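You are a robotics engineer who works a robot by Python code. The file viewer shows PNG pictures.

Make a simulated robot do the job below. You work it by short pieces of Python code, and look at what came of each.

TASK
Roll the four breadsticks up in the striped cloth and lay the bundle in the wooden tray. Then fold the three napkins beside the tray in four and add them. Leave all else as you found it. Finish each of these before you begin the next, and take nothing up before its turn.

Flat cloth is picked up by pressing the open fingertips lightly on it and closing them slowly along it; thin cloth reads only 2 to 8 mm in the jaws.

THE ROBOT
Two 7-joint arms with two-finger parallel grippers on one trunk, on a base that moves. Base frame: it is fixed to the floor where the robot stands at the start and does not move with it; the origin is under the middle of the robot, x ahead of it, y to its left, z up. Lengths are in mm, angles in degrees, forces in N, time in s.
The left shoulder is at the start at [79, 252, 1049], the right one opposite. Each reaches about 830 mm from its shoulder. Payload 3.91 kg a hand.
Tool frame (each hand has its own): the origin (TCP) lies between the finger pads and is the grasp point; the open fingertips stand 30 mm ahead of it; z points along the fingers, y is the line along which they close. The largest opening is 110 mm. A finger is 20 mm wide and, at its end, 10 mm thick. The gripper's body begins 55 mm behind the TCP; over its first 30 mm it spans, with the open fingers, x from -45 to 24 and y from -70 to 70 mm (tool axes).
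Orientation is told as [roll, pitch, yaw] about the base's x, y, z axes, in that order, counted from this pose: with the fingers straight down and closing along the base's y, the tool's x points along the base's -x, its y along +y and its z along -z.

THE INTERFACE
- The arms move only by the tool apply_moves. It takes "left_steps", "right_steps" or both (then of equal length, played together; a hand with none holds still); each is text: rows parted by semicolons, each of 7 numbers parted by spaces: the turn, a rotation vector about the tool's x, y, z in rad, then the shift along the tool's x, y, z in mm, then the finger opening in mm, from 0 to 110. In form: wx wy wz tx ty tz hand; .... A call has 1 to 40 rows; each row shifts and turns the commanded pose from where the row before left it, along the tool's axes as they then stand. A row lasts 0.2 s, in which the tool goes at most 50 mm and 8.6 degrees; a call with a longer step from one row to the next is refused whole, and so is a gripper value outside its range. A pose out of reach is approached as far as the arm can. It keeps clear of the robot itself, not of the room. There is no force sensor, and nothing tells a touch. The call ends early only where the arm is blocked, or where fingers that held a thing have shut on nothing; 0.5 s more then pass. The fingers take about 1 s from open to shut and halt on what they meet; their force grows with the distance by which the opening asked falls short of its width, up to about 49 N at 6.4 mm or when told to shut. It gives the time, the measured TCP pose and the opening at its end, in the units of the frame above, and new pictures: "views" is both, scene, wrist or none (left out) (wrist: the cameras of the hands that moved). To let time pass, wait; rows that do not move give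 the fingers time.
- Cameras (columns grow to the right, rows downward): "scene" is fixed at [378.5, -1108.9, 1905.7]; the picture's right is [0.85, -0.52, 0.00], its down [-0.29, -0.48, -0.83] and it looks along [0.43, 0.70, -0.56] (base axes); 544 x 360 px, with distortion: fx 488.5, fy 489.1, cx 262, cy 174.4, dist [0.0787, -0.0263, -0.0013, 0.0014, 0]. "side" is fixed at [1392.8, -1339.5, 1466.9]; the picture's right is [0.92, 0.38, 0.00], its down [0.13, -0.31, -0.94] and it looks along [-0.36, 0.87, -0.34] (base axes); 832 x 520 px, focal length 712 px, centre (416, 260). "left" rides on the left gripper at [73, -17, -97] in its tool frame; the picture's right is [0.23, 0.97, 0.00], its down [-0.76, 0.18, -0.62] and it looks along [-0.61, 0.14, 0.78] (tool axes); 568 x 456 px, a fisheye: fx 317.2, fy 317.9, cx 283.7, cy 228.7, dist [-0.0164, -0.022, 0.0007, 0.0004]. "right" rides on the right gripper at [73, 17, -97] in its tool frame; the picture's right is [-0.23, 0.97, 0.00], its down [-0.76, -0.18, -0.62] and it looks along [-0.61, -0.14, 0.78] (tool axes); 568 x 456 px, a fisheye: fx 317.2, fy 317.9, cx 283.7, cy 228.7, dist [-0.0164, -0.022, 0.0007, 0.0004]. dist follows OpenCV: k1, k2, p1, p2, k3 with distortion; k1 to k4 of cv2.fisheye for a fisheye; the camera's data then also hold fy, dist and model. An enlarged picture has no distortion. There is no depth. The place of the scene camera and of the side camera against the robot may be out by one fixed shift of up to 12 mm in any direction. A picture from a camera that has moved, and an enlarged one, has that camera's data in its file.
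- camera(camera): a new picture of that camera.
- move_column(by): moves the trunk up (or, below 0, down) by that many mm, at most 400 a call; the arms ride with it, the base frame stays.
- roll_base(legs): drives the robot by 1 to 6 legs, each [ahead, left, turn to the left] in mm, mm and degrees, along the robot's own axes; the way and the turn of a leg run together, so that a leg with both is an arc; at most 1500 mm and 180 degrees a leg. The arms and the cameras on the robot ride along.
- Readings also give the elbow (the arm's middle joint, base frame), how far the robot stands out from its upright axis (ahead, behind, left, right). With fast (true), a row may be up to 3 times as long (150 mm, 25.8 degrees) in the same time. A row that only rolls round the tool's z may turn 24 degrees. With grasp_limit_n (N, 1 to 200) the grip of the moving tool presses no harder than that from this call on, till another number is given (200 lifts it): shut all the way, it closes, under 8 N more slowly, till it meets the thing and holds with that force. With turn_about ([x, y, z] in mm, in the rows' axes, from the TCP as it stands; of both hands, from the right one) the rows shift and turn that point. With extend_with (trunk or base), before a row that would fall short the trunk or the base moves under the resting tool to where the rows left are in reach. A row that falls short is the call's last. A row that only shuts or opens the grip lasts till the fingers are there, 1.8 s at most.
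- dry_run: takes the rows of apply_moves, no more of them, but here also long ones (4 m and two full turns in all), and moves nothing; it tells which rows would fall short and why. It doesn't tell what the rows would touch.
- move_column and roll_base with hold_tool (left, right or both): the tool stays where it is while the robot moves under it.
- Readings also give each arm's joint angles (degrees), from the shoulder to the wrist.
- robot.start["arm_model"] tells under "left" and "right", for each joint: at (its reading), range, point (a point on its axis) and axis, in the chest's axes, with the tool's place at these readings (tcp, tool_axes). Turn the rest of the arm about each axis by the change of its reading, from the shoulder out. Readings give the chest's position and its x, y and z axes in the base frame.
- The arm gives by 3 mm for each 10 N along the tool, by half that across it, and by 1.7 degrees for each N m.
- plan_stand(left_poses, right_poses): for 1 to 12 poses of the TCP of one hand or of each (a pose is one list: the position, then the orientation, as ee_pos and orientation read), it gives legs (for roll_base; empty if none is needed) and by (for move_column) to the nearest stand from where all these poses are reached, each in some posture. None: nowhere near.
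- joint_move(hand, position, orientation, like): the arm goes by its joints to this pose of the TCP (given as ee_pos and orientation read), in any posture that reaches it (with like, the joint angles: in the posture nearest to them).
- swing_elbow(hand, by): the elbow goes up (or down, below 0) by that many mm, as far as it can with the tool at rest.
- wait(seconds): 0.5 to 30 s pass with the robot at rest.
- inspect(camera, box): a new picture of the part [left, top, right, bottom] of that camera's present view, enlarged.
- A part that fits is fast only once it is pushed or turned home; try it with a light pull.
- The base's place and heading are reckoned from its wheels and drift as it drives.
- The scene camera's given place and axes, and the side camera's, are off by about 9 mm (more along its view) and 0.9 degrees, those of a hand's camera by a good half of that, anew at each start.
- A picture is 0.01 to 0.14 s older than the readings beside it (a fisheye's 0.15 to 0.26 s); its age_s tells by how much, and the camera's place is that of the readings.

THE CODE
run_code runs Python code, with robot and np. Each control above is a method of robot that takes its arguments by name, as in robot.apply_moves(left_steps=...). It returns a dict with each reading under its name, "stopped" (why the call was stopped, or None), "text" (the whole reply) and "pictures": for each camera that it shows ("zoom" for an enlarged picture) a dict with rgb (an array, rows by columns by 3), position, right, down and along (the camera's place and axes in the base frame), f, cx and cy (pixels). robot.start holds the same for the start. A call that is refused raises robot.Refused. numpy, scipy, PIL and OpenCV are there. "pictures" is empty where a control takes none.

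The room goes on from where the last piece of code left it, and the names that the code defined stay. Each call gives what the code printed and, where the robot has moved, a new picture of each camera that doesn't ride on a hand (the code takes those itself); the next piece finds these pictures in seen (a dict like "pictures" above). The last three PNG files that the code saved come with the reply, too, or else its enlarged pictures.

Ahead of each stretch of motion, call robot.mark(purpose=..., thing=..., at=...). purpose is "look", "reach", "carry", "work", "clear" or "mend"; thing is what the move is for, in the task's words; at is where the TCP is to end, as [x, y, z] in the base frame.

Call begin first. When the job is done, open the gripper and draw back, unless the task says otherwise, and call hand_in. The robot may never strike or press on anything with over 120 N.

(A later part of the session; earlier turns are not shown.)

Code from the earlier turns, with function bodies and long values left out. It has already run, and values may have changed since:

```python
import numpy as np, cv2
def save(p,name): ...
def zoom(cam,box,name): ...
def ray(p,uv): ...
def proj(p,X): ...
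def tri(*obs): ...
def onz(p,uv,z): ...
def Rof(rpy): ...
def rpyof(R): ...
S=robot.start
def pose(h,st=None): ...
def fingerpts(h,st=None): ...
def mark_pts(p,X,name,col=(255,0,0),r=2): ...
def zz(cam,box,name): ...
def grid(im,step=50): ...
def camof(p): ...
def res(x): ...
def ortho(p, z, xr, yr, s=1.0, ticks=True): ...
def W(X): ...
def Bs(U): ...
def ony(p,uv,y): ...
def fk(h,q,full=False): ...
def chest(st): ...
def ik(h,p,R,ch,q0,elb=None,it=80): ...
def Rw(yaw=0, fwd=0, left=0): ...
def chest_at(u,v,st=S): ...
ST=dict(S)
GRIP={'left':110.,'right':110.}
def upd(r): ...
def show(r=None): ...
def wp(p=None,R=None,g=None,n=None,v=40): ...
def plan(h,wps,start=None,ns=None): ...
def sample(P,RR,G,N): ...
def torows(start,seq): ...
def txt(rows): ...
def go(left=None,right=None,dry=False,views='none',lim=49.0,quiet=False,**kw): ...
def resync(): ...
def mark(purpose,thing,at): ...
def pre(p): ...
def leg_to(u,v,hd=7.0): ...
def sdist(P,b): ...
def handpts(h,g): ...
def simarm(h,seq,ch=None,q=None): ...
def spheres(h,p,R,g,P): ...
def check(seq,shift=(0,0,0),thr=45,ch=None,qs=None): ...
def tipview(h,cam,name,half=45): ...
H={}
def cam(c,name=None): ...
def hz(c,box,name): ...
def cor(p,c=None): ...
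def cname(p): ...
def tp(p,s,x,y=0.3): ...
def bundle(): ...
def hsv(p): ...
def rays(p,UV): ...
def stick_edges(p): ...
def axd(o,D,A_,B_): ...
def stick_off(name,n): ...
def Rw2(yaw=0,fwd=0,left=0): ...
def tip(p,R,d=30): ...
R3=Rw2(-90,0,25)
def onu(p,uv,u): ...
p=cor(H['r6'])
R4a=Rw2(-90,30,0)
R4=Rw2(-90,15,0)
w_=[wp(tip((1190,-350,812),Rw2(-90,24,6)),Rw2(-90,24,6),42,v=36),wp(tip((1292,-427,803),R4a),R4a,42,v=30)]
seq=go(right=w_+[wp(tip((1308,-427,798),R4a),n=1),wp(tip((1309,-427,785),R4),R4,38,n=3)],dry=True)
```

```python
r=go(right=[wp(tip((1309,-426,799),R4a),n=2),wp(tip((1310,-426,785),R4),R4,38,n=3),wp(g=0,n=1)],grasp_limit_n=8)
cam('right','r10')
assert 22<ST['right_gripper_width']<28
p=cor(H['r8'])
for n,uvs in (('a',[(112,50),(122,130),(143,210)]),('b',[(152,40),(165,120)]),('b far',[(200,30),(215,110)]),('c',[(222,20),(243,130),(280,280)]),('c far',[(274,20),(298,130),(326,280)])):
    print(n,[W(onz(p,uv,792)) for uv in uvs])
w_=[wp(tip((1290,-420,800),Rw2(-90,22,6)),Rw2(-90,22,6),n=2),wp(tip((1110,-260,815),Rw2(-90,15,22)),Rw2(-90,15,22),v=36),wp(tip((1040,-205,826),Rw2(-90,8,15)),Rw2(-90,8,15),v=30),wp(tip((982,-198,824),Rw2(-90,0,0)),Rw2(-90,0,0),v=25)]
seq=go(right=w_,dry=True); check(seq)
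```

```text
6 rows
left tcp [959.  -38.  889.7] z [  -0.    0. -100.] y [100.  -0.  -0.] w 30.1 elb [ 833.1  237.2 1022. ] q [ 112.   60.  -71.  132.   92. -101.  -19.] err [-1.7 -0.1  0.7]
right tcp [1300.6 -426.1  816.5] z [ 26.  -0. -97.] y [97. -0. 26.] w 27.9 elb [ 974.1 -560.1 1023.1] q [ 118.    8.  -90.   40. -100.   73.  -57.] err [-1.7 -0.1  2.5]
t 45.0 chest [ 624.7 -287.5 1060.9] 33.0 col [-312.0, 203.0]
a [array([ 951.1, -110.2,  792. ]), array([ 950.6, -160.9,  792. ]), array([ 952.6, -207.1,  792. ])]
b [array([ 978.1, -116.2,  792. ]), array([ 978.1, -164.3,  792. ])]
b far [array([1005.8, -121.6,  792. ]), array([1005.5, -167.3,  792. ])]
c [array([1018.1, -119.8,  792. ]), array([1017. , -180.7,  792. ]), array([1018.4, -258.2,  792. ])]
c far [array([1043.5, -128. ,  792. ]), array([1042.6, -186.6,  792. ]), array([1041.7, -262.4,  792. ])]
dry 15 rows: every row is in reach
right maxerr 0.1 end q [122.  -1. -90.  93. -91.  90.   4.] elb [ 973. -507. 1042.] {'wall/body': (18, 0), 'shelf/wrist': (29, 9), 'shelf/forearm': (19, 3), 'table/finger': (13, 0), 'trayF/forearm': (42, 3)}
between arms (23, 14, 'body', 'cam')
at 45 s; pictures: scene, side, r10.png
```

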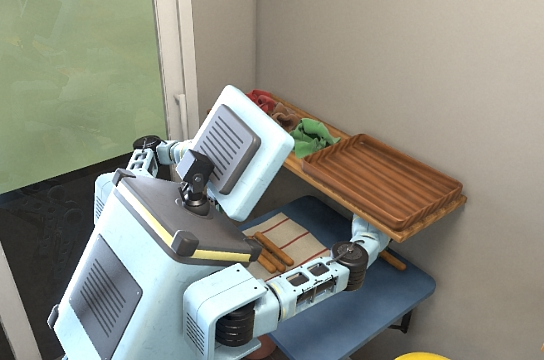

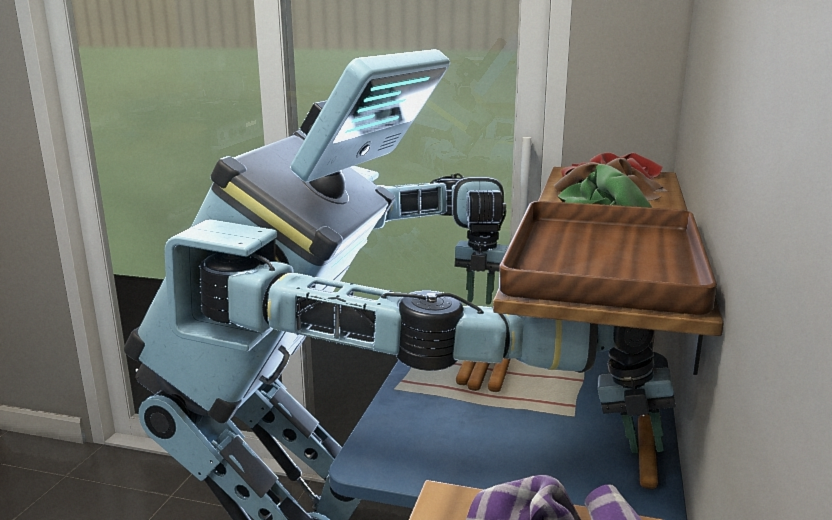

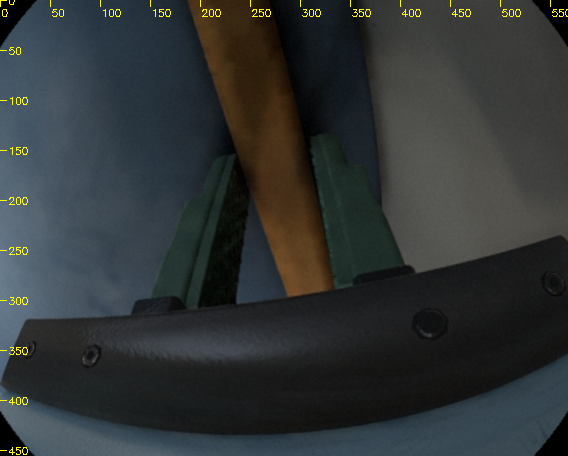

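```python
p=hz('right',[170,90,400,300],'tmp'); save(p,'b.png'); tipview('right','side','a',half=40)
w_=[wp(tip((1300,-424,798),Rw2(-90,20)),Rw2(-90,20),n=2),wp(tip((1150,-250,806),Rw2(-90,32)),Rw2(-90,32),v=36),wp(tip((1065,-203,828),Rw2(-90,28)),Rw2(-90,28),v=30),wp(tip((980,-198,826),Rw2(-90,0,0)),Rw2(-90,0,0),v=25)]
seq=go(right=w_,dry=True); check(seq)
```

```text
a [[363.0, 334.0], [362.0, 289.0], [320.0, 292.0], [320.0, 337.0], [483.0, 326.0], [479.0, 280.0], [522.0, 276.0], [526.0, 322.0]]
dry 17 rows: every row is in reach
right maxerr 0.0 end q [118.  -1. -85.  94. -95.  95.   4.] elb [ 972. -506. 1022.] {'wall/body': (12, 0), 'wall/finger': (44, 0), 'shelf/wrist': (35, 1), 'shelf/forearm': (17, 1), 'table/finger': (13, 0), 'trayF/forearm': (42, 3), 'shelf/elbow': (44, 11)}
between arms (22, 16, 'body', 'cam')
at 45 s; pictures: scene, side, b.png, a.png
```

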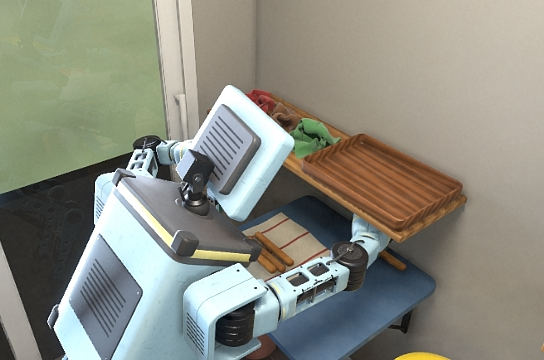

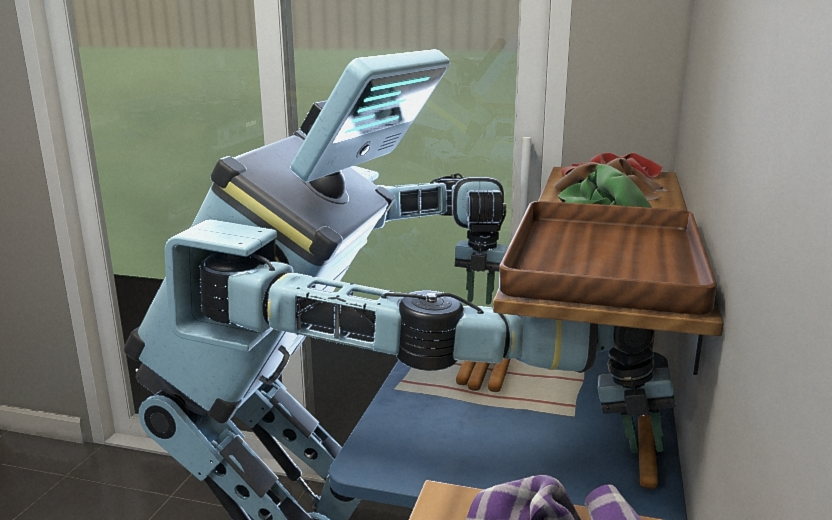

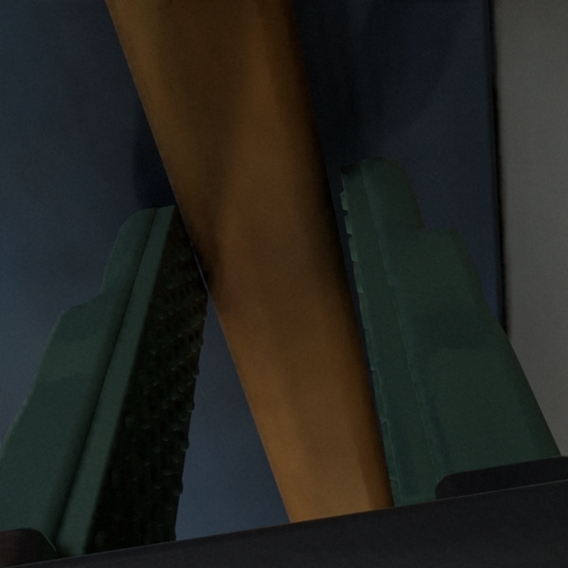

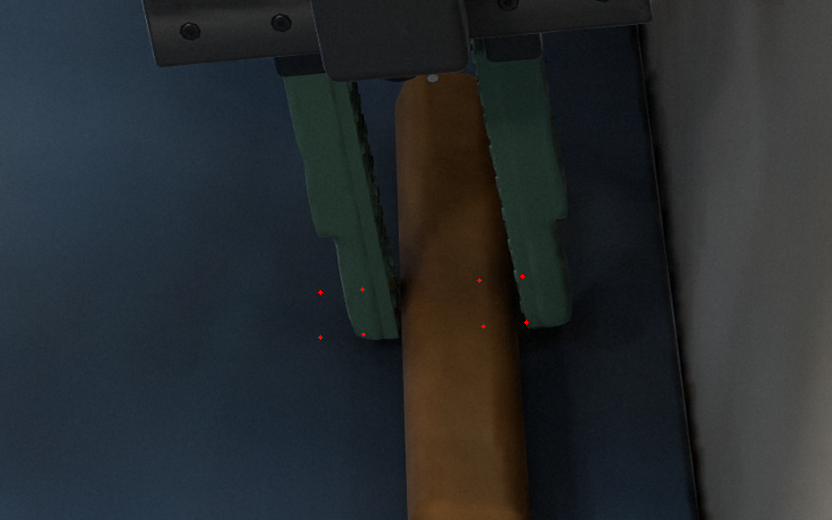

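```python
mark('carry','breadsticks',(980,-198,840))
r=go(right=[wp(tip((1309,-426,786),R4),n=2),wp(tip((1300,-424,798),Rw2(-90,20)),Rw2(-90,20),n=3)])
tipview('right','side','a',half=60); cam('right','r11');
```

```text
5 rows
left tcp [959.  -37.9 889.7] z [  -0.    0. -100.] y [100.  -0.  -0.] w 30.1 elb [ 832.   237.4 1022.2] q [ 112.   60.  -71.  132.   92. -101.  -19.] err [-1.7  0.   0.7]
right tcp [1288.  -425.4  827.9] z [ 35.  -0. -94.] y [94. -0. 35.] w 27.3 elb [ 968.9 -600.6 1029.1] q [ 120.   16.  -92.   56. -105.   71.  -47.] err [-1.8 -1.4  1.7]
t 46.5 chest [ 624.8 -287.5 1060.9] 33.0 col [-312.0, 203.0]
a [[380.0, 324.0], [379.0, 294.0], [352.0, 298.0], [352.0, 328.0], [456.0, 312.0], [454.0, 282.0], [482.0, 278.0], [484.0, 308.0]]
at 46 s; pictures: scene, side, a.png, r11.png
```

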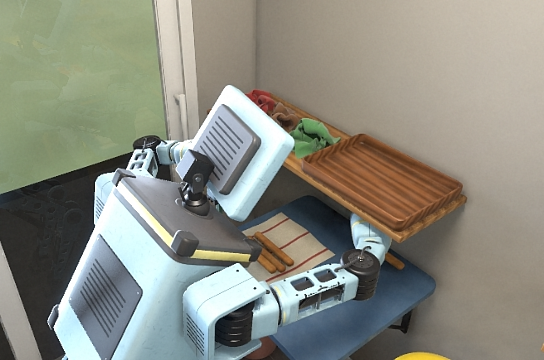

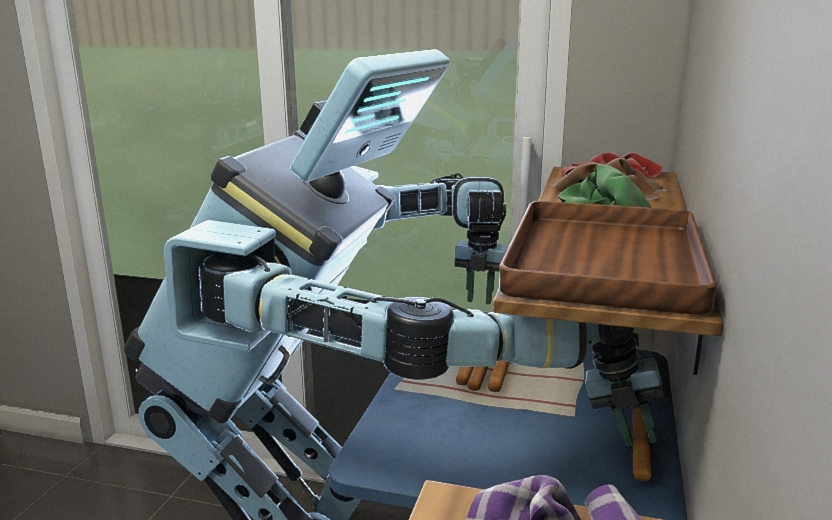

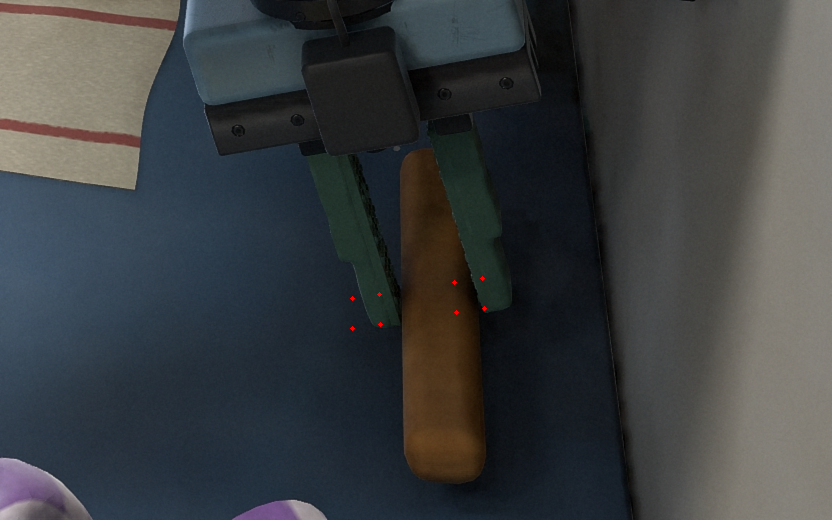

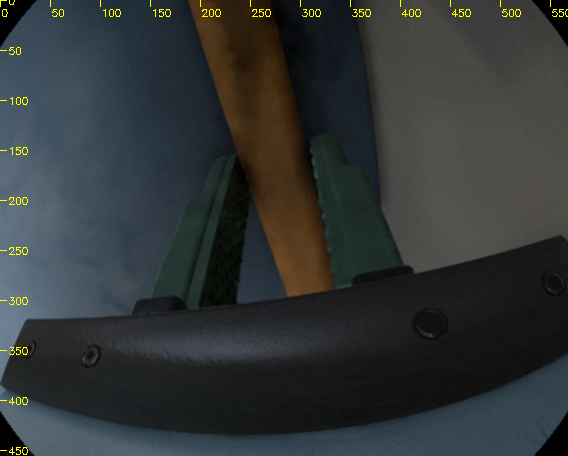

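```python
w_=[wp(tip((1150,-250,807),Rw2(-90,32)),Rw2(-90,32),v=30),wp(tip((1065,-203,830),Rw2(-90,28)),Rw2(-90,28),v=30),wp(tip((980,-198,826),Rw2(-90,5,0)),Rw2(-90,5,0),v=25)]
r=go(right=w_)
tipview('right','side','a',half=40); cam('right','r12');
```

```text
16 rows
left tcp [959.1 -38.  889.7] z [  -0.    0. -100.] y [100.  -0.  -0.] w 30.1 elb [ 833.1  237.2 1022.1] q [ 112.   60.  -71.  132.   92. -101.  -19.] err [-1.6 -0.1  0.7]
right tcp [ 975.  -197.9  857.9] z [   9.   -0. -100.] y [100.  -0.   9.] w 27.1 elb [ 972.7 -505.2 1027.9] q [119.  -1. -87.  98. -99.  95.   8.] err [-2.4  0.1  2. ]
t 50.0 chest [ 624.7 -287.5 1061.1] 33.0 col [-312.0, 203.0]
a [[367.0, 314.0], [380.0, 286.0], [348.0, 285.0], [334.0, 313.0], [457.0, 318.0], [469.0, 289.0], [502.0, 290.0], [490.0, 319.0]]
at 50 s; pictures: scene, side, a.png, r12.png
```

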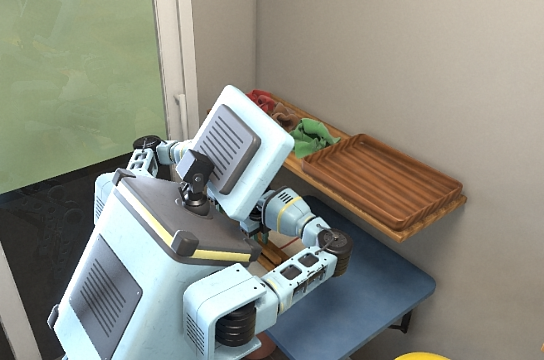

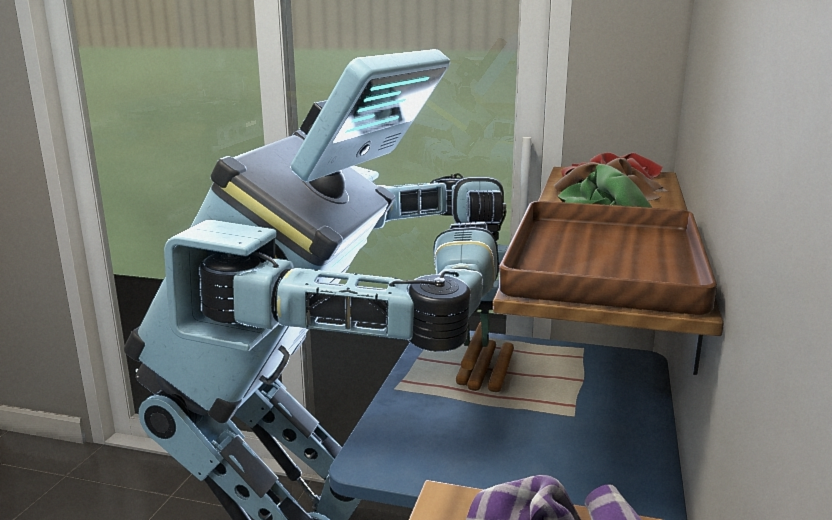

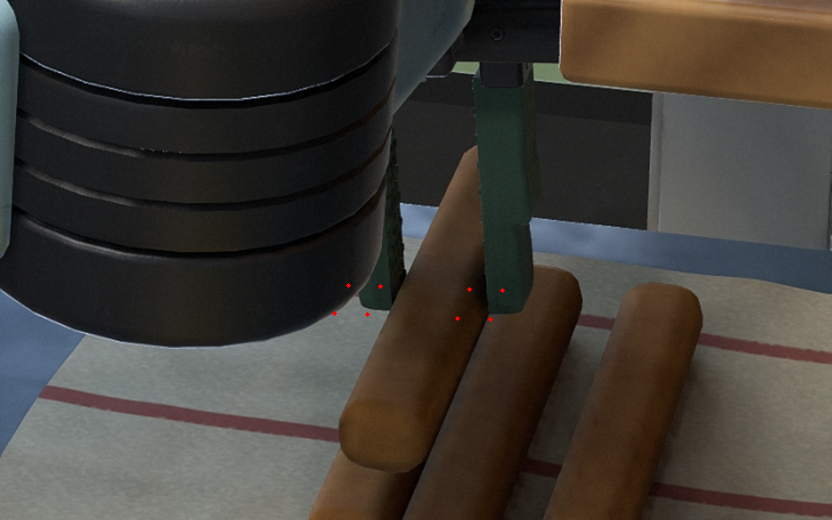

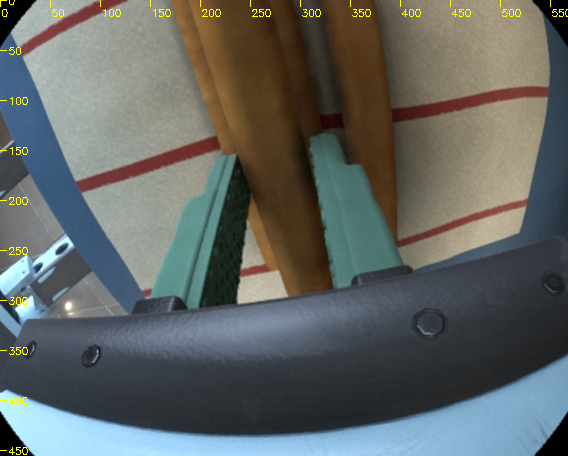

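```python
Ra=Rw2(-90,10)
mark('carry','breadsticks',tip((981,-198,807),Ra))
r=go(right=[wp(tip((981,-198,812),Ra),Ra,n=2),wp(tip((981,-198,807),Ra),n=2)],quiet=True)
GRIP['right']=27.
r=go(right=[wp(g=40,n=1)])
tipview('right','side','a',half=40); cam('right','r13');
```

```text
1 rows
left tcp [959.  -38.  889.7] z [  -0.    0. -100.] y [100.  -0.  -0.] w 30.1 elb [ 832.2  237.3 1022. ] q [ 112.   60.  -71.  131.   92. -101.  -19.] err [-1.7 -0.1  0.7]
right tcp [ 973.9 -198.1  837.4] z [ 18.  -0. -98.] y [98. -0. 18.] w 40.0 elb [ 972.8 -504.3 1025.9] q [ 119.   -1.  -91.  101. -104.   92.   12.] err [-1.9 -0.1  0.9]
t 51.7 chest [ 624.6 -287.4 1061.4] 32.9 col [-312.0, 203.0]
a [[350.0, 319.0], [364.0, 290.0], [332.0, 291.0], [318.0, 320.0], [481.0, 313.0], [492.0, 284.0], [525.0, 283.0], [513.0, 312.0]]
at 52 s; pictures: scene, side, a.png, r13.png
```

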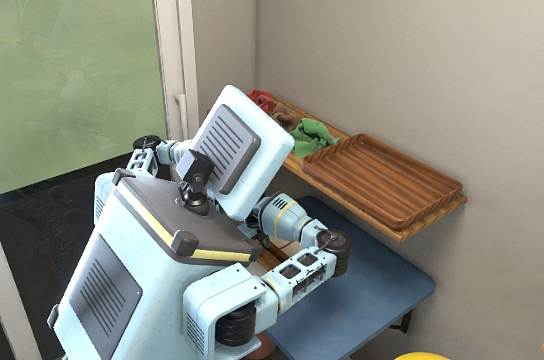

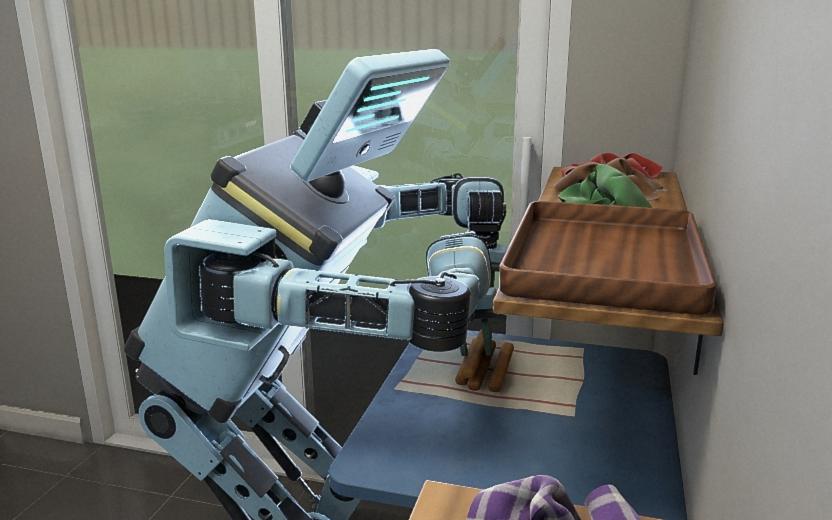

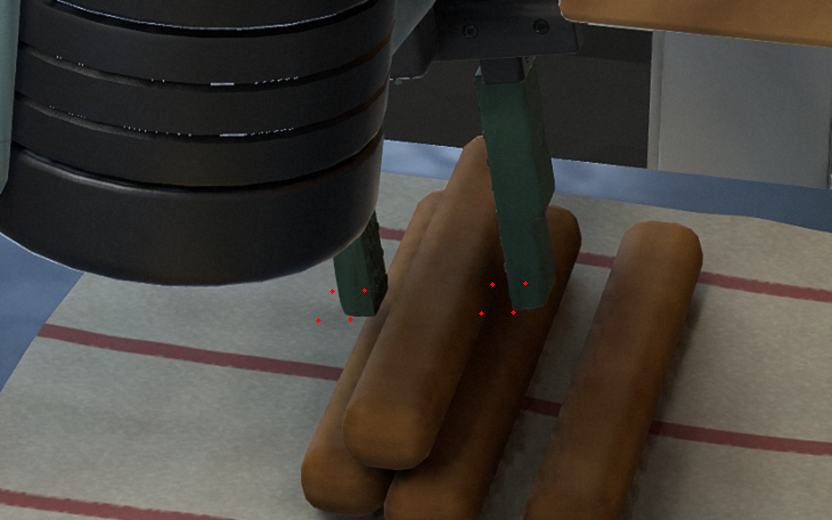

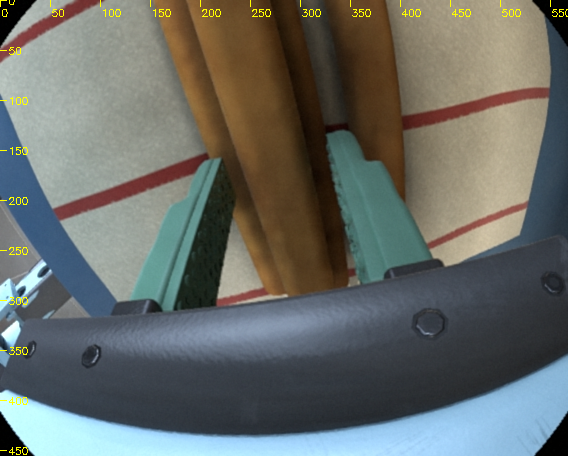

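```python
Rv=Rw(-90)
mark('work','breadsticks',(977,-200,815))
r=go(right=[wp((992,-200,843),Rv,108,n=3),wp((999,-200,840),n=1),wp((999,-200,815),n=3),wp((977,-200,815),n=4)])
tipview('right','side','a',half=70); cam('right','r14'); cam('left','l14');
```

```text
11 rows
left tcp [959.1 -38.  889.7] z [  -0.    0. -100.] y [100.  -0.  -0.] w 30.1 elb [ 832.2  237.3 1022. ] q [ 112.   60.  -71.  131.   92. -101.  -19.] err [-1.6 -0.1  0.7]
right tcp [ 975.5 -200.1  816.6] z [   1.   -0. -100.] y [100.  -0.   1.] w 108.3 elb [ 970.1 -509.  1004.3] q [115.  -0. -90.  95. -98.  91.   5.] err [-1.5 -0.1  1.6]
t 54.5 chest [ 624.7 -287.4 1061.4] 32.9 col [-312.0, 203.0]
a [[314.0, 299.0], [323.0, 283.0], [305.0, 281.0], [296.0, 297.0], [517.0, 324.0], [523.0, 307.0], [542.0, 309.0], [536.0, 327.0]]
at 55 s; pictures: scene, side, a.png, r14.png, l14.png
```

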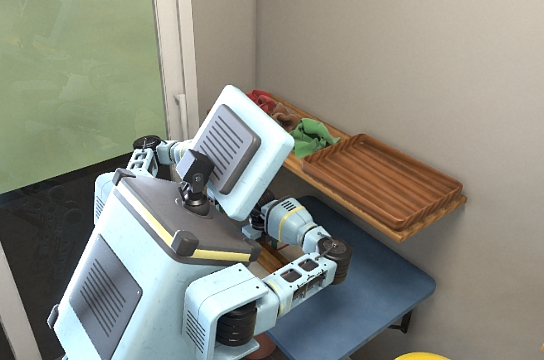

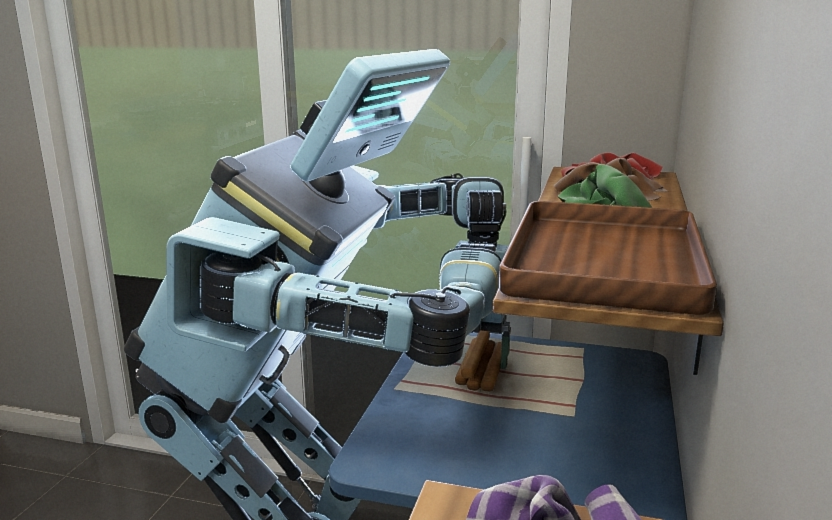

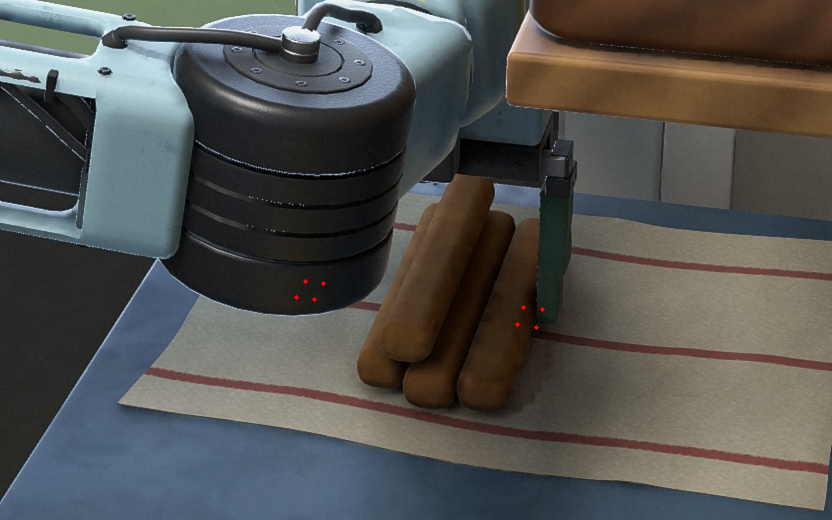

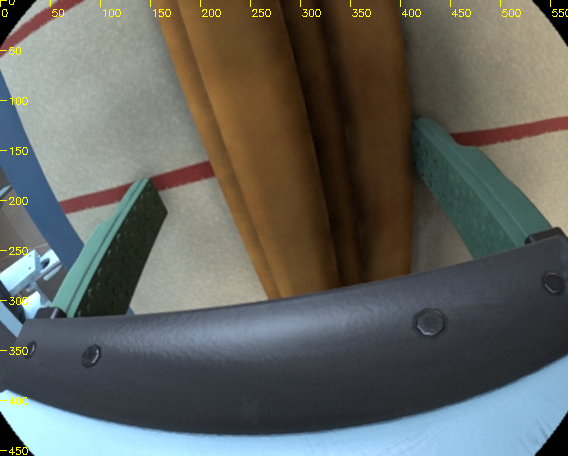

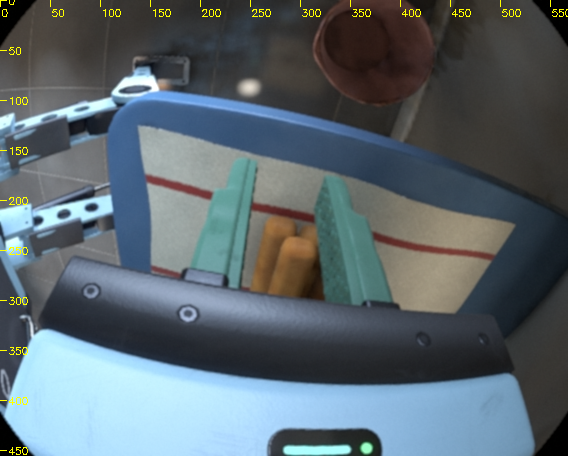

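```python
def orthoW(p,z,ur,vr,s=1.5,step=50):
    q=dict(p); q['position']=W(p['position'])
    for k in('right','down','along'): q[k]=W(p[k])
    im=ortho(q,z,ur,vr,s); return im
save(np.hstack([orthoW(cor(H['l14']),785,(800,1230),(-250,-10)),orthoW(cor(H['r12']),781,(800,1230),(-380,-100)),orthoW(cor(H['r6']),781,(800,1230),(-380,-140))]),'a.png')
c0,C0=chest(ST)
for du in(0,-35,-50):
    ch=(c0+Bs([du,0,0]),C0); print(du)
    for n,h,P_,R_ in [('Al','left',(875,-105,812),Rv),('Ar','right',(875,-295,812),Rv),('Bl','left',(1170,-105,812),Rv),('Br','right',(1170,-295,812),Rv),('Bend','left',tip((925,-105,800),Rw2(-90,25)),Rw2(-90,25))]:
        q,e,P=ik(h,Bs(P_),R_,ch,np.array(ST[h+'_joint angles']))
        print('  ',n,h,q,round(e,1),W(P[3]))
```

```text
0
   Al left [  89.1   47.3  -66.7  144.    74.9 -106.4    0.1] 6.8 [853.3 189.9 923.1]
   Ar right [ 112.9   13.7  -91.4  126.6 -100.1   92.8   22.7] 0.0 [ 966.2 -589.7  992.3]
   Bl left [111.5  29.5 -79.8  78.2  79.3 -92.3 -42.3] 0.0 [941.4 102.2 995.3]
   Br right [116.5   3.8 -87.7  59.9 -96.5  88.4 -34.1] 0.0 [ 973.1 -532.4 1014.3]
   Bend left [  79.1   40.2  -58.3  144.    45.8 -115.    -9.9] 41.8 [848.4 159.3 874.1]
-35
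   Al left [102.2  49.7 -78.8 139.   77.6 -96.8  -2.6] 0.0 [831.7 199.1 971.8]
   Ar right [113.5  15.3 -90.7 121.3 -99.4  92.   15.8] 0.0 [ 930.4 -598.6  996.4]
   Bl left [113.   24.3 -80.4  66.1  79.5 -91.2 -49. ] 0.0 [ 918.7   74.1 1000.7]
   Br right [117.   -2.6 -87.4  43.6 -96.2  87.7 -43.9] 0.0 [ 935.6 -495.2 1017.7]
   Bend left [  80.7   43.8  -58.6  144.    45.8 -110.3  -11.3] 13.2 [808.8 176.2 888.8]
-50
   Al left [102.7  49.3 -78.6 136.2  78.  -96.5  -5. ] 0.0 [819.2 197.2 973.3]
   Ar right [113.8  15.7 -90.5 118.9 -99.2  91.7  13. ] 0.0 [ 915.2 -601.   997.9]
   Bl left [113.6  21.7 -80.6  60.1  79.6 -90.7 -52.3] 0.0 [ 908.9   59.5 1003.5]
   Br right [117.3  -6.9 -87.1  33.4 -96.   87.3 -49.8] 0.0 [ 916.5 -470.2 1019.9]
   Bend left [100.   50.1 -78.5 144.   51.1 -97.9  -1.9] 0.8 [812.1 200.6 963.9]
at 55 s; pictures: a.png
```

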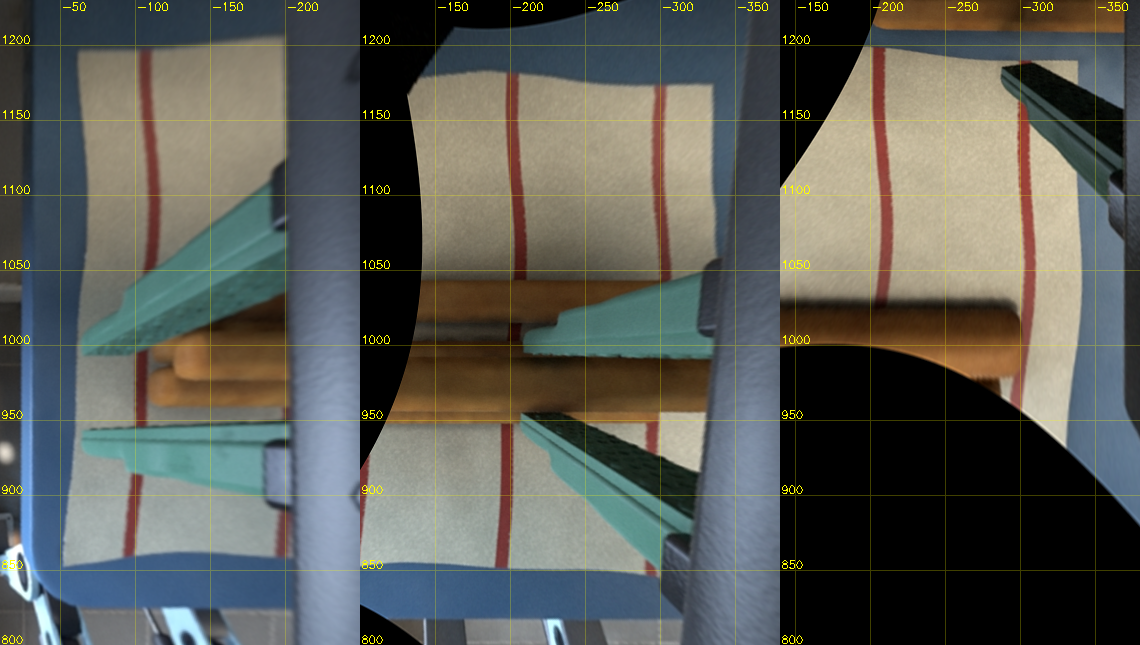

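```python
Lw=[wp((955,-45,886),n=3),wp((946,-70,875),n=2),wp((932,-105,855),Rv,30,n=3)]
Rr=[wp((981,-202,858),n=3),wp((962,-240,862),g=80,n=2),wp((922,-292,852),Rv,30,n=3)]
seq=go(left=Lw,right=Rr,dry=True); check(seq)
mark('reach','striped cloth',(877,-292,811))
r=go(left=Lw,right=Rr)
r=robot.roll_base(legs=[[-45,0,0]]); upd(r); resync(); show(r); print(ST['robot x, y, heading'])
cam('right','r15'); cam('left','l15');
save(np.hstack([orthoW(cor(H['l15']),785,(790,1100),(-250,-10),2),orthoW(cor(H['r15']),777,(790,1100),(-400,-150),2)]),'a.png')
```

```text
dry 8 rows: every row is in reach
left maxerr 0.4 end q [109.  49. -75. 136.  86. -99.  -5.] elb [878. 195. 998.] {'door/elbow': (33, 0)}
right maxerr 0.5 end q [117.  15. -86. 120. -94.  95.  14.] elb [ 969. -596. 1017.] {'table/finger': (28, 0)}
between arms (19, 0, 'body', 'cam')
8 rows
left tcp [ 930.4 -105.3  856.1] z [   0.   -0. -100.] y [100.   0.  -0.] w 30.1 elb [877.3 195.6 996. ] q [ 108.   49.  -75.  136.   86. -100.   -4.] err [-1.6 -0.3  1.1]
right tcp [ 919.8 -292.   853.2] z [   1.    0. -100.] y [100.  -0.   1.] w 84.1 elb [ 968.6 -595.4 1016.1] q [117.  15. -86. 120. -94.  96.  15.] err [-2.2  0.   1.2]
t 56.7 chest [ 624.6 -287.4 1061.4] 32.9 col [-312.0, 203.0]
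left tcp [ 886.3 -104.9  856. ] z [  -0.   -0. -100.] y [100.  -0.  -0.] w 30.1 elb [833.  195.9 995.9] q [ 108.   49.  -75.  136.   86. -100.   -4.] err [0. 0. 0.]
right tcp [ 875.7 -291.4  852.9] z [   0.   -0. -100.] y [100.  -0.   0.] w 60.1 elb [ 924.4 -594.2 1016. ] q [117.  15. -86. 120. -94.  96.  15.] err [0. 0. 0.]
t 58.3 chest [ 580.5 -287.3 1061.3] 32.9 col [-313.0, 202.0]
[550.0, -218.5, 6.9]
at 59 s; pictures: scene, side, r15.png, l15.png, a.png
```

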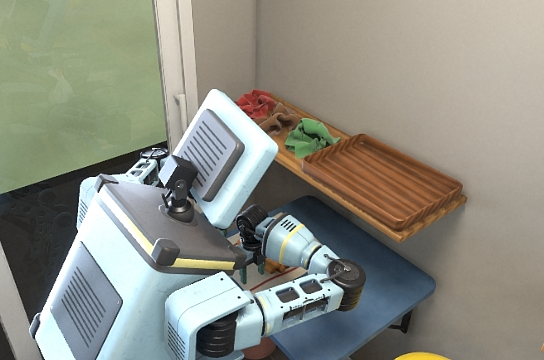

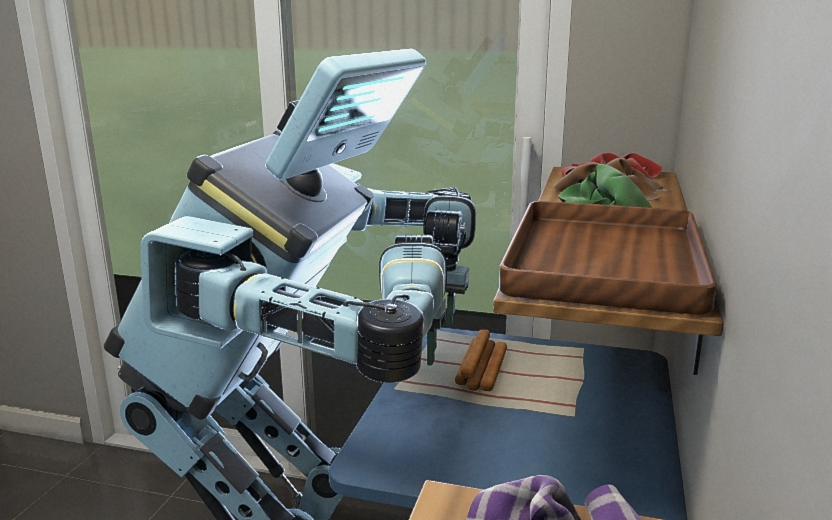

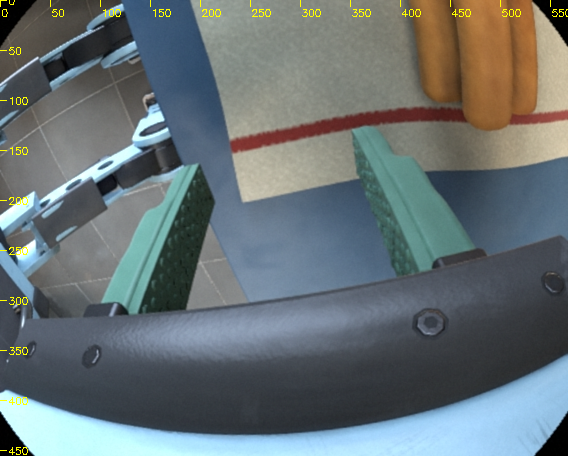

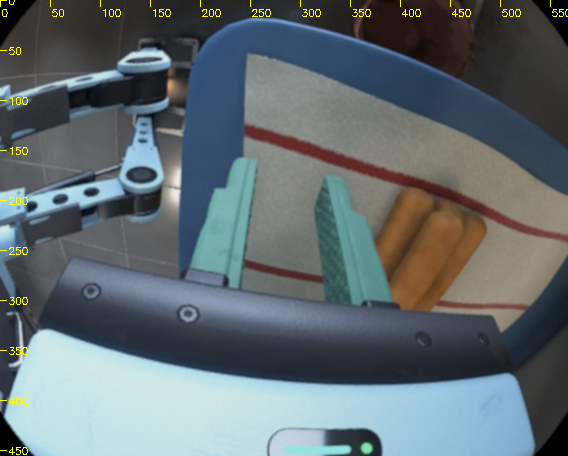

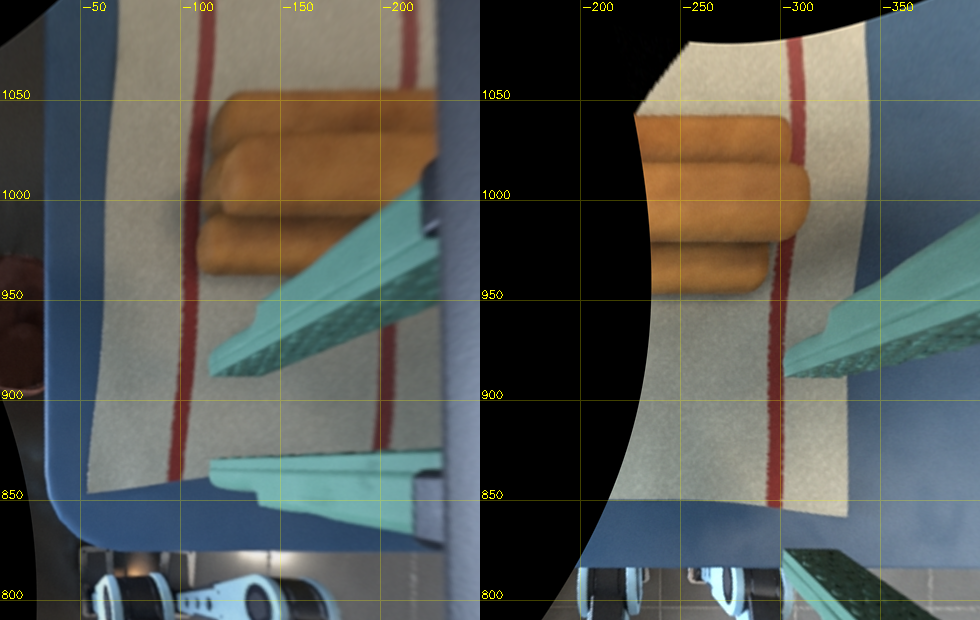

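```python
mark('reach','striped cloth',(877,-292,809))
r=go(left=[wp((888,-105,826),Rv,30,n=4),wp((888,-105,815),n=2)],right=[wp((876,-292,820),Rv,30,n=4),wp((876,-292,809),n=2)],grasp_limit_n=200)
cam('right','r16'); cam('left','l16'); tipview('right','side','a',half=50);
```

```text
6 rows
left tcp [ 887.8 -104.9  816.3] z [   0.   -0. -100.] y [100.   0.   0.] w 30.1 elb [826.  196.7 974.9] q [103.  49. -78. 135.  79. -97.  -6.] err [-0.2  0.1  1.3]
right tcp [ 875.7 -291.9  809.5] z [   0.   -0. -100.] y [100.  -0.   0.] w 30.1 elb [ 920.1 -596.7  991.1] q [ 112.   15.  -90.  119. -100.   93.   14.] err [-0.3  0.1  0.5]
t 60.6 chest [ 580.1 -287.3 1061.3] 32.9 col [-313.0, 202.0]
a [[370.0, 311.0], [385.0, 285.0], [359.0, 282.0], [343.0, 307.0], [450.0, 321.0], [464.0, 295.0], [491.0, 299.0], [477.0, 325.0]]
at 61 s; pictures: scene, side, r16.png, l16.png, a.png
```

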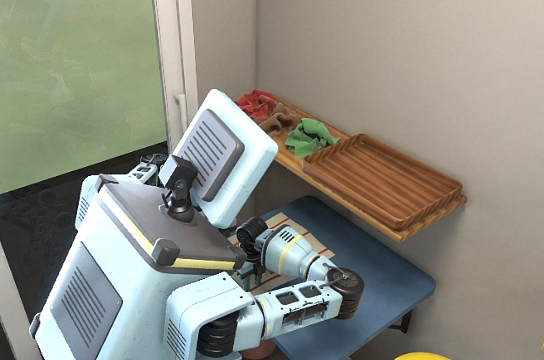

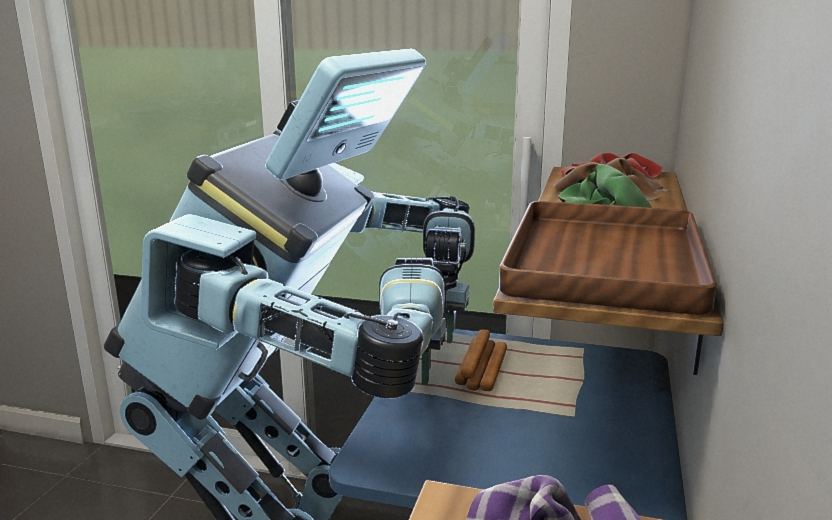

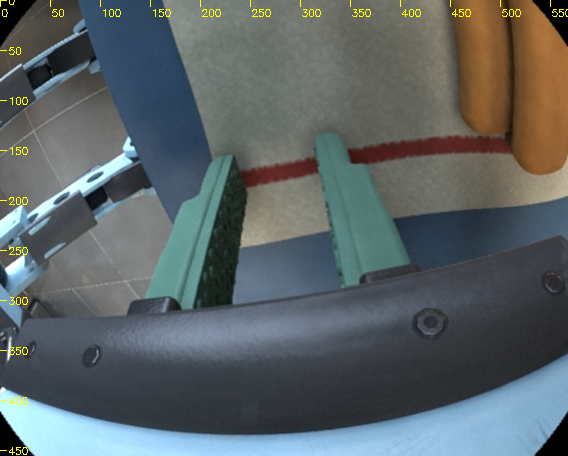

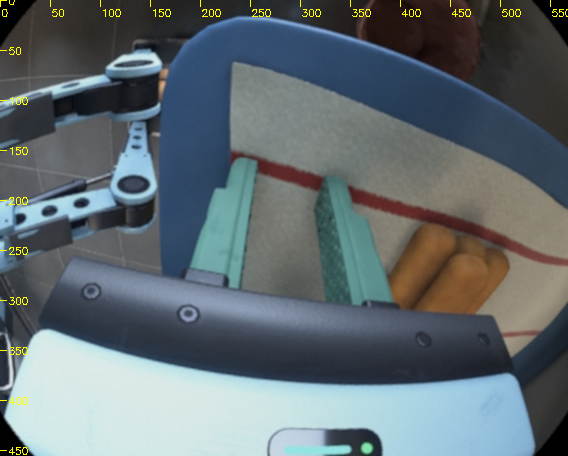

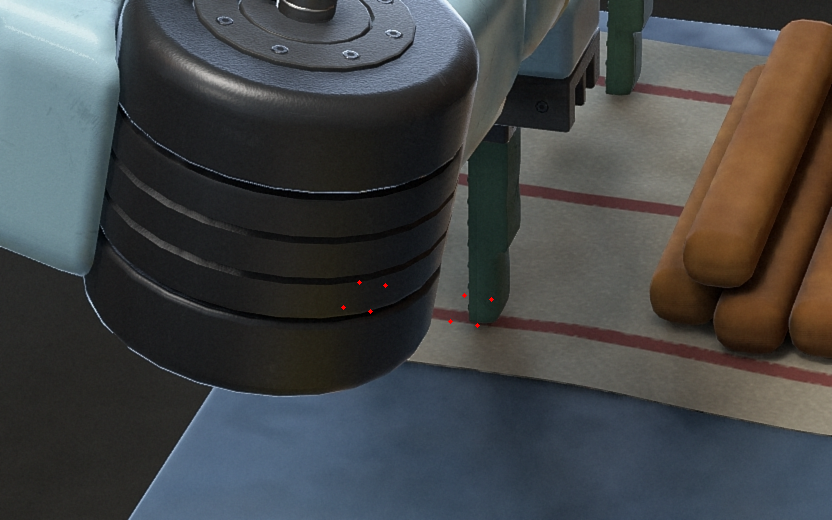

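```python
def toW(p):
    q=dict(p); q['position']=W(p['position'])
    for k in('right','down','along'): q[k]=W(p[k])
    return q
def selfmask(p):
    h=p['cam']; m=np.zeros(p['rgb'].shape[:2],np.uint8); q=cor(p); P,R=p['tool']
    for s in(-1,1):
        pts=np.array([(x,s*(p['w']/2+y),z) for x in(-12,12) for y,z in((-2,32),(12,32),(18,0),(18,-55),(-2,-55))])
        cv2.fillConvexPoly(m,cv2.convexHull(proj(q,pts@R.T+P).astype(np.int32)),1)
    if p['rgb'].shape[:2]==(456,568) and p.get('model')=='fisheye':
        poly=[(0,312),(130,308),(300,287),(450,255),(568,225),(568,456),(0,456)] if h=='right' else [(0,310),(30,300),(65,248),(200,275),(350,297),(510,305),(568,400),(568,456),(0,456)]
        cv2.fillPoly(m,[np.array(poly,np.int32)],1)
        yy,xx=np.mgrid[:456,:568]; m[np.hypot(xx-284,yy-228)>325]=1
    return m>0
def sampleW(p,X):
    uv=proj(toW(cor(p)),X).astype(np.float32); n=len(uv); k=int(np.ceil(n/1000)); uv=np.vstack([uv,np.zeros((k*1000-n,2),np.float32)]).reshape(k,1000,2)
    im=cv2.remap(p['rgb'],uv[...,0],uv[...,1],cv2.INTER_LINEAR).reshape(-1,3)[:n].astype(float)
    if 'mask' not in p: p['mask']=selfmask(p) if p.get('cam') in('left','right') else np.zeros(p['rgb'].shape[:2],bool)
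    ok=cv2.remap((~p['mask']).astype(np.uint8),uv[...,0],uv[...,1],cv2.INTER_NEAREST).reshape(-1)[:n]>0
    return im,ok
def bestz(p,q,regs,zs):
    out=[]
    for z in zs:
        X=np.vstack([np.stack([a.ravel() for a in np.meshgrid(np.arange(*u),np.arange(*v),[z])],1) for u,v in regs]).astype(float)
        (a,oa),(b,ob)=sampleW(p,X),sampleW(q,X); ok=oa&ob
        ca=a/(a.sum(1,keepdims=True)+1); cb=b/(b.sum(1,keepdims=True)+1); ca=ca[ok]-ca[ok].mean(0); cb=cb[ok]-cb[ok].mean(0)
        out.append((ca*cb).sum()/np.sqrt((ca**2).sum()*(cb**2).sum()))
    return zs[int(np.argmax(out))],round(max(out),3)
zs=np.arange(765,797,1.)
print('right',bestz(H['r15'],H['r16'],[((830,945),(-370,-230))],zs),bestz(H['r12'],H['r16'],[((830,945),(-370,-150))],zs),bestz(H['r12'],H['r14'],[((830,945),(-370,-100)),((1060,1200),(-370,-100))],zs),bestz(H['r8'],H['r14'],[((830,930),(-370,-100)),((1060,1200),(-370,-100))],zs))
print('left',bestz(H['l15'],H['l16'],[((835,950),(-230,-45)),((1060,1200),(-230,-45))],zs),bestz(H['l14'],H['l16'],[((835,950),(-230,-45)),((1060,1200),(-230,-45))],zs))
```

```text
right (np.float64(765.0), np.float64(0.991)) (np.float64(786.0), np.float64(0.953)) (np.float64(773.0), np.float64(0.983)) (np.float64(779.0), np.float64(0.957))
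left (np.float64(785.0), np.float64(0.98)) (np.float64(783.0), np.float64(0.981))
at 61 s; pictures: none, as the robot has not moved
```

```python
r=go(left=[wp((888,-105,812),n=2)],right=[wp((876,-292,805),n=2)])
cam('right','r17'); cam('left','l17');
```

```text
2 rows
left tcp [ 887.7 -104.9  816. ] z [   1.   -0. -100.] y [100.   0.   1.] w 30.1 elb [826.  196.7 974.9] q [103.  49. -78. 135.  78. -97.  -6.] err [-0.3  0.1  4. ]
right tcp [ 875.6 -292.   809.3] z [   0.   -0. -100.] y [100.  -0.   0.] w 30.1 elb [ 920.1 -596.7  991.1] q [ 112.   15.  -90.  119. -100.   93.   14.] err [-0.4  0.   4.3]
t 61.2 chest [ 579.6 -287.4 1061.7] 32.9 col [-313.0, 202.0]
at 61 s; pictures: scene, side, r17.png, l17.png
```

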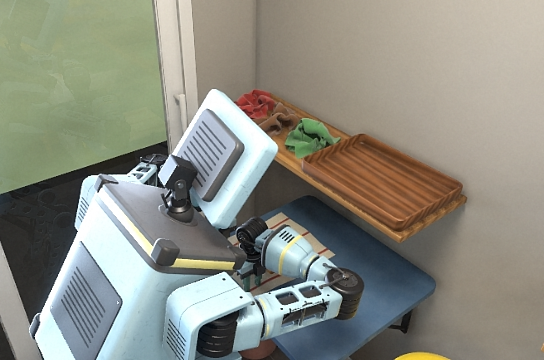

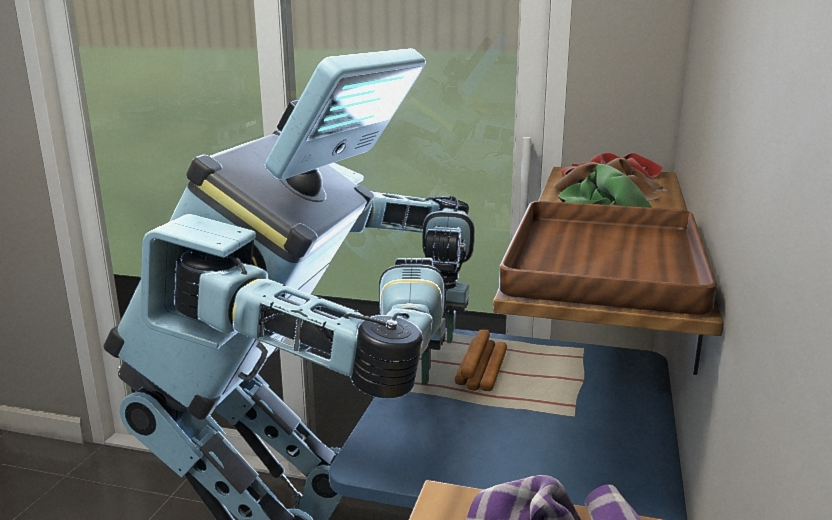

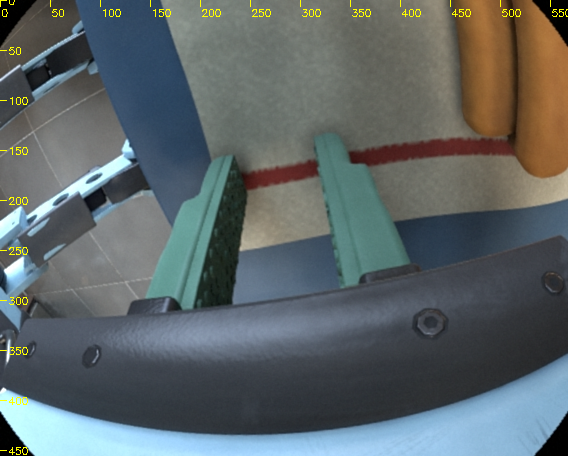

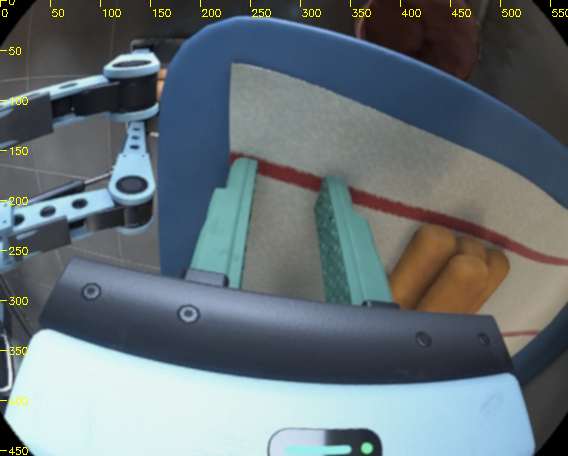

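```python
ZC={'left':786.2,'right':779.4}
mark('reach','striped cloth',(890,-292,807))
r=go(left=[wp((902,-105,813.5),g=0,n=6),wp(n=1)],right=[wp((890,-292,806.7),g=0,n=6),wp(n=1)])
cam('right','r18'); cam('left','l18'); tipview('right','side','a',half=50);
```

```text
7 rows
left tcp [ 901.  -105.2  815.9] z [   0.   -0. -100.] y [100.  -0.   0.] w 1.5 elb [829.8 193.2 975. ] q [103.  48. -78. 132.  79. -97.  -8.] err [-1.  -0.2  2.4]
right tcp [ 889.1 -291.6  809.3] z [  -0.    0. -100.] y [100.  -0.  -0.] w 1.6 elb [ 919.9 -598.5  991. ] q [ 112.   15.  -90.  117. -100.   92.   11.] err [-0.9  0.4  2.6]
t 63.0 chest [ 579.5 -287.4 1061.6] 32.9 col [-313.0, 202.0]
a [[411.0, 315.0], [425.0, 289.0], [399.0, 285.0], [384.0, 312.0], [415.0, 316.0], [429.0, 290.0], [456.0, 293.0], [442.0, 320.0]]
at 63 s; pictures: scene, side, r18.png, l18.png, a.png
```

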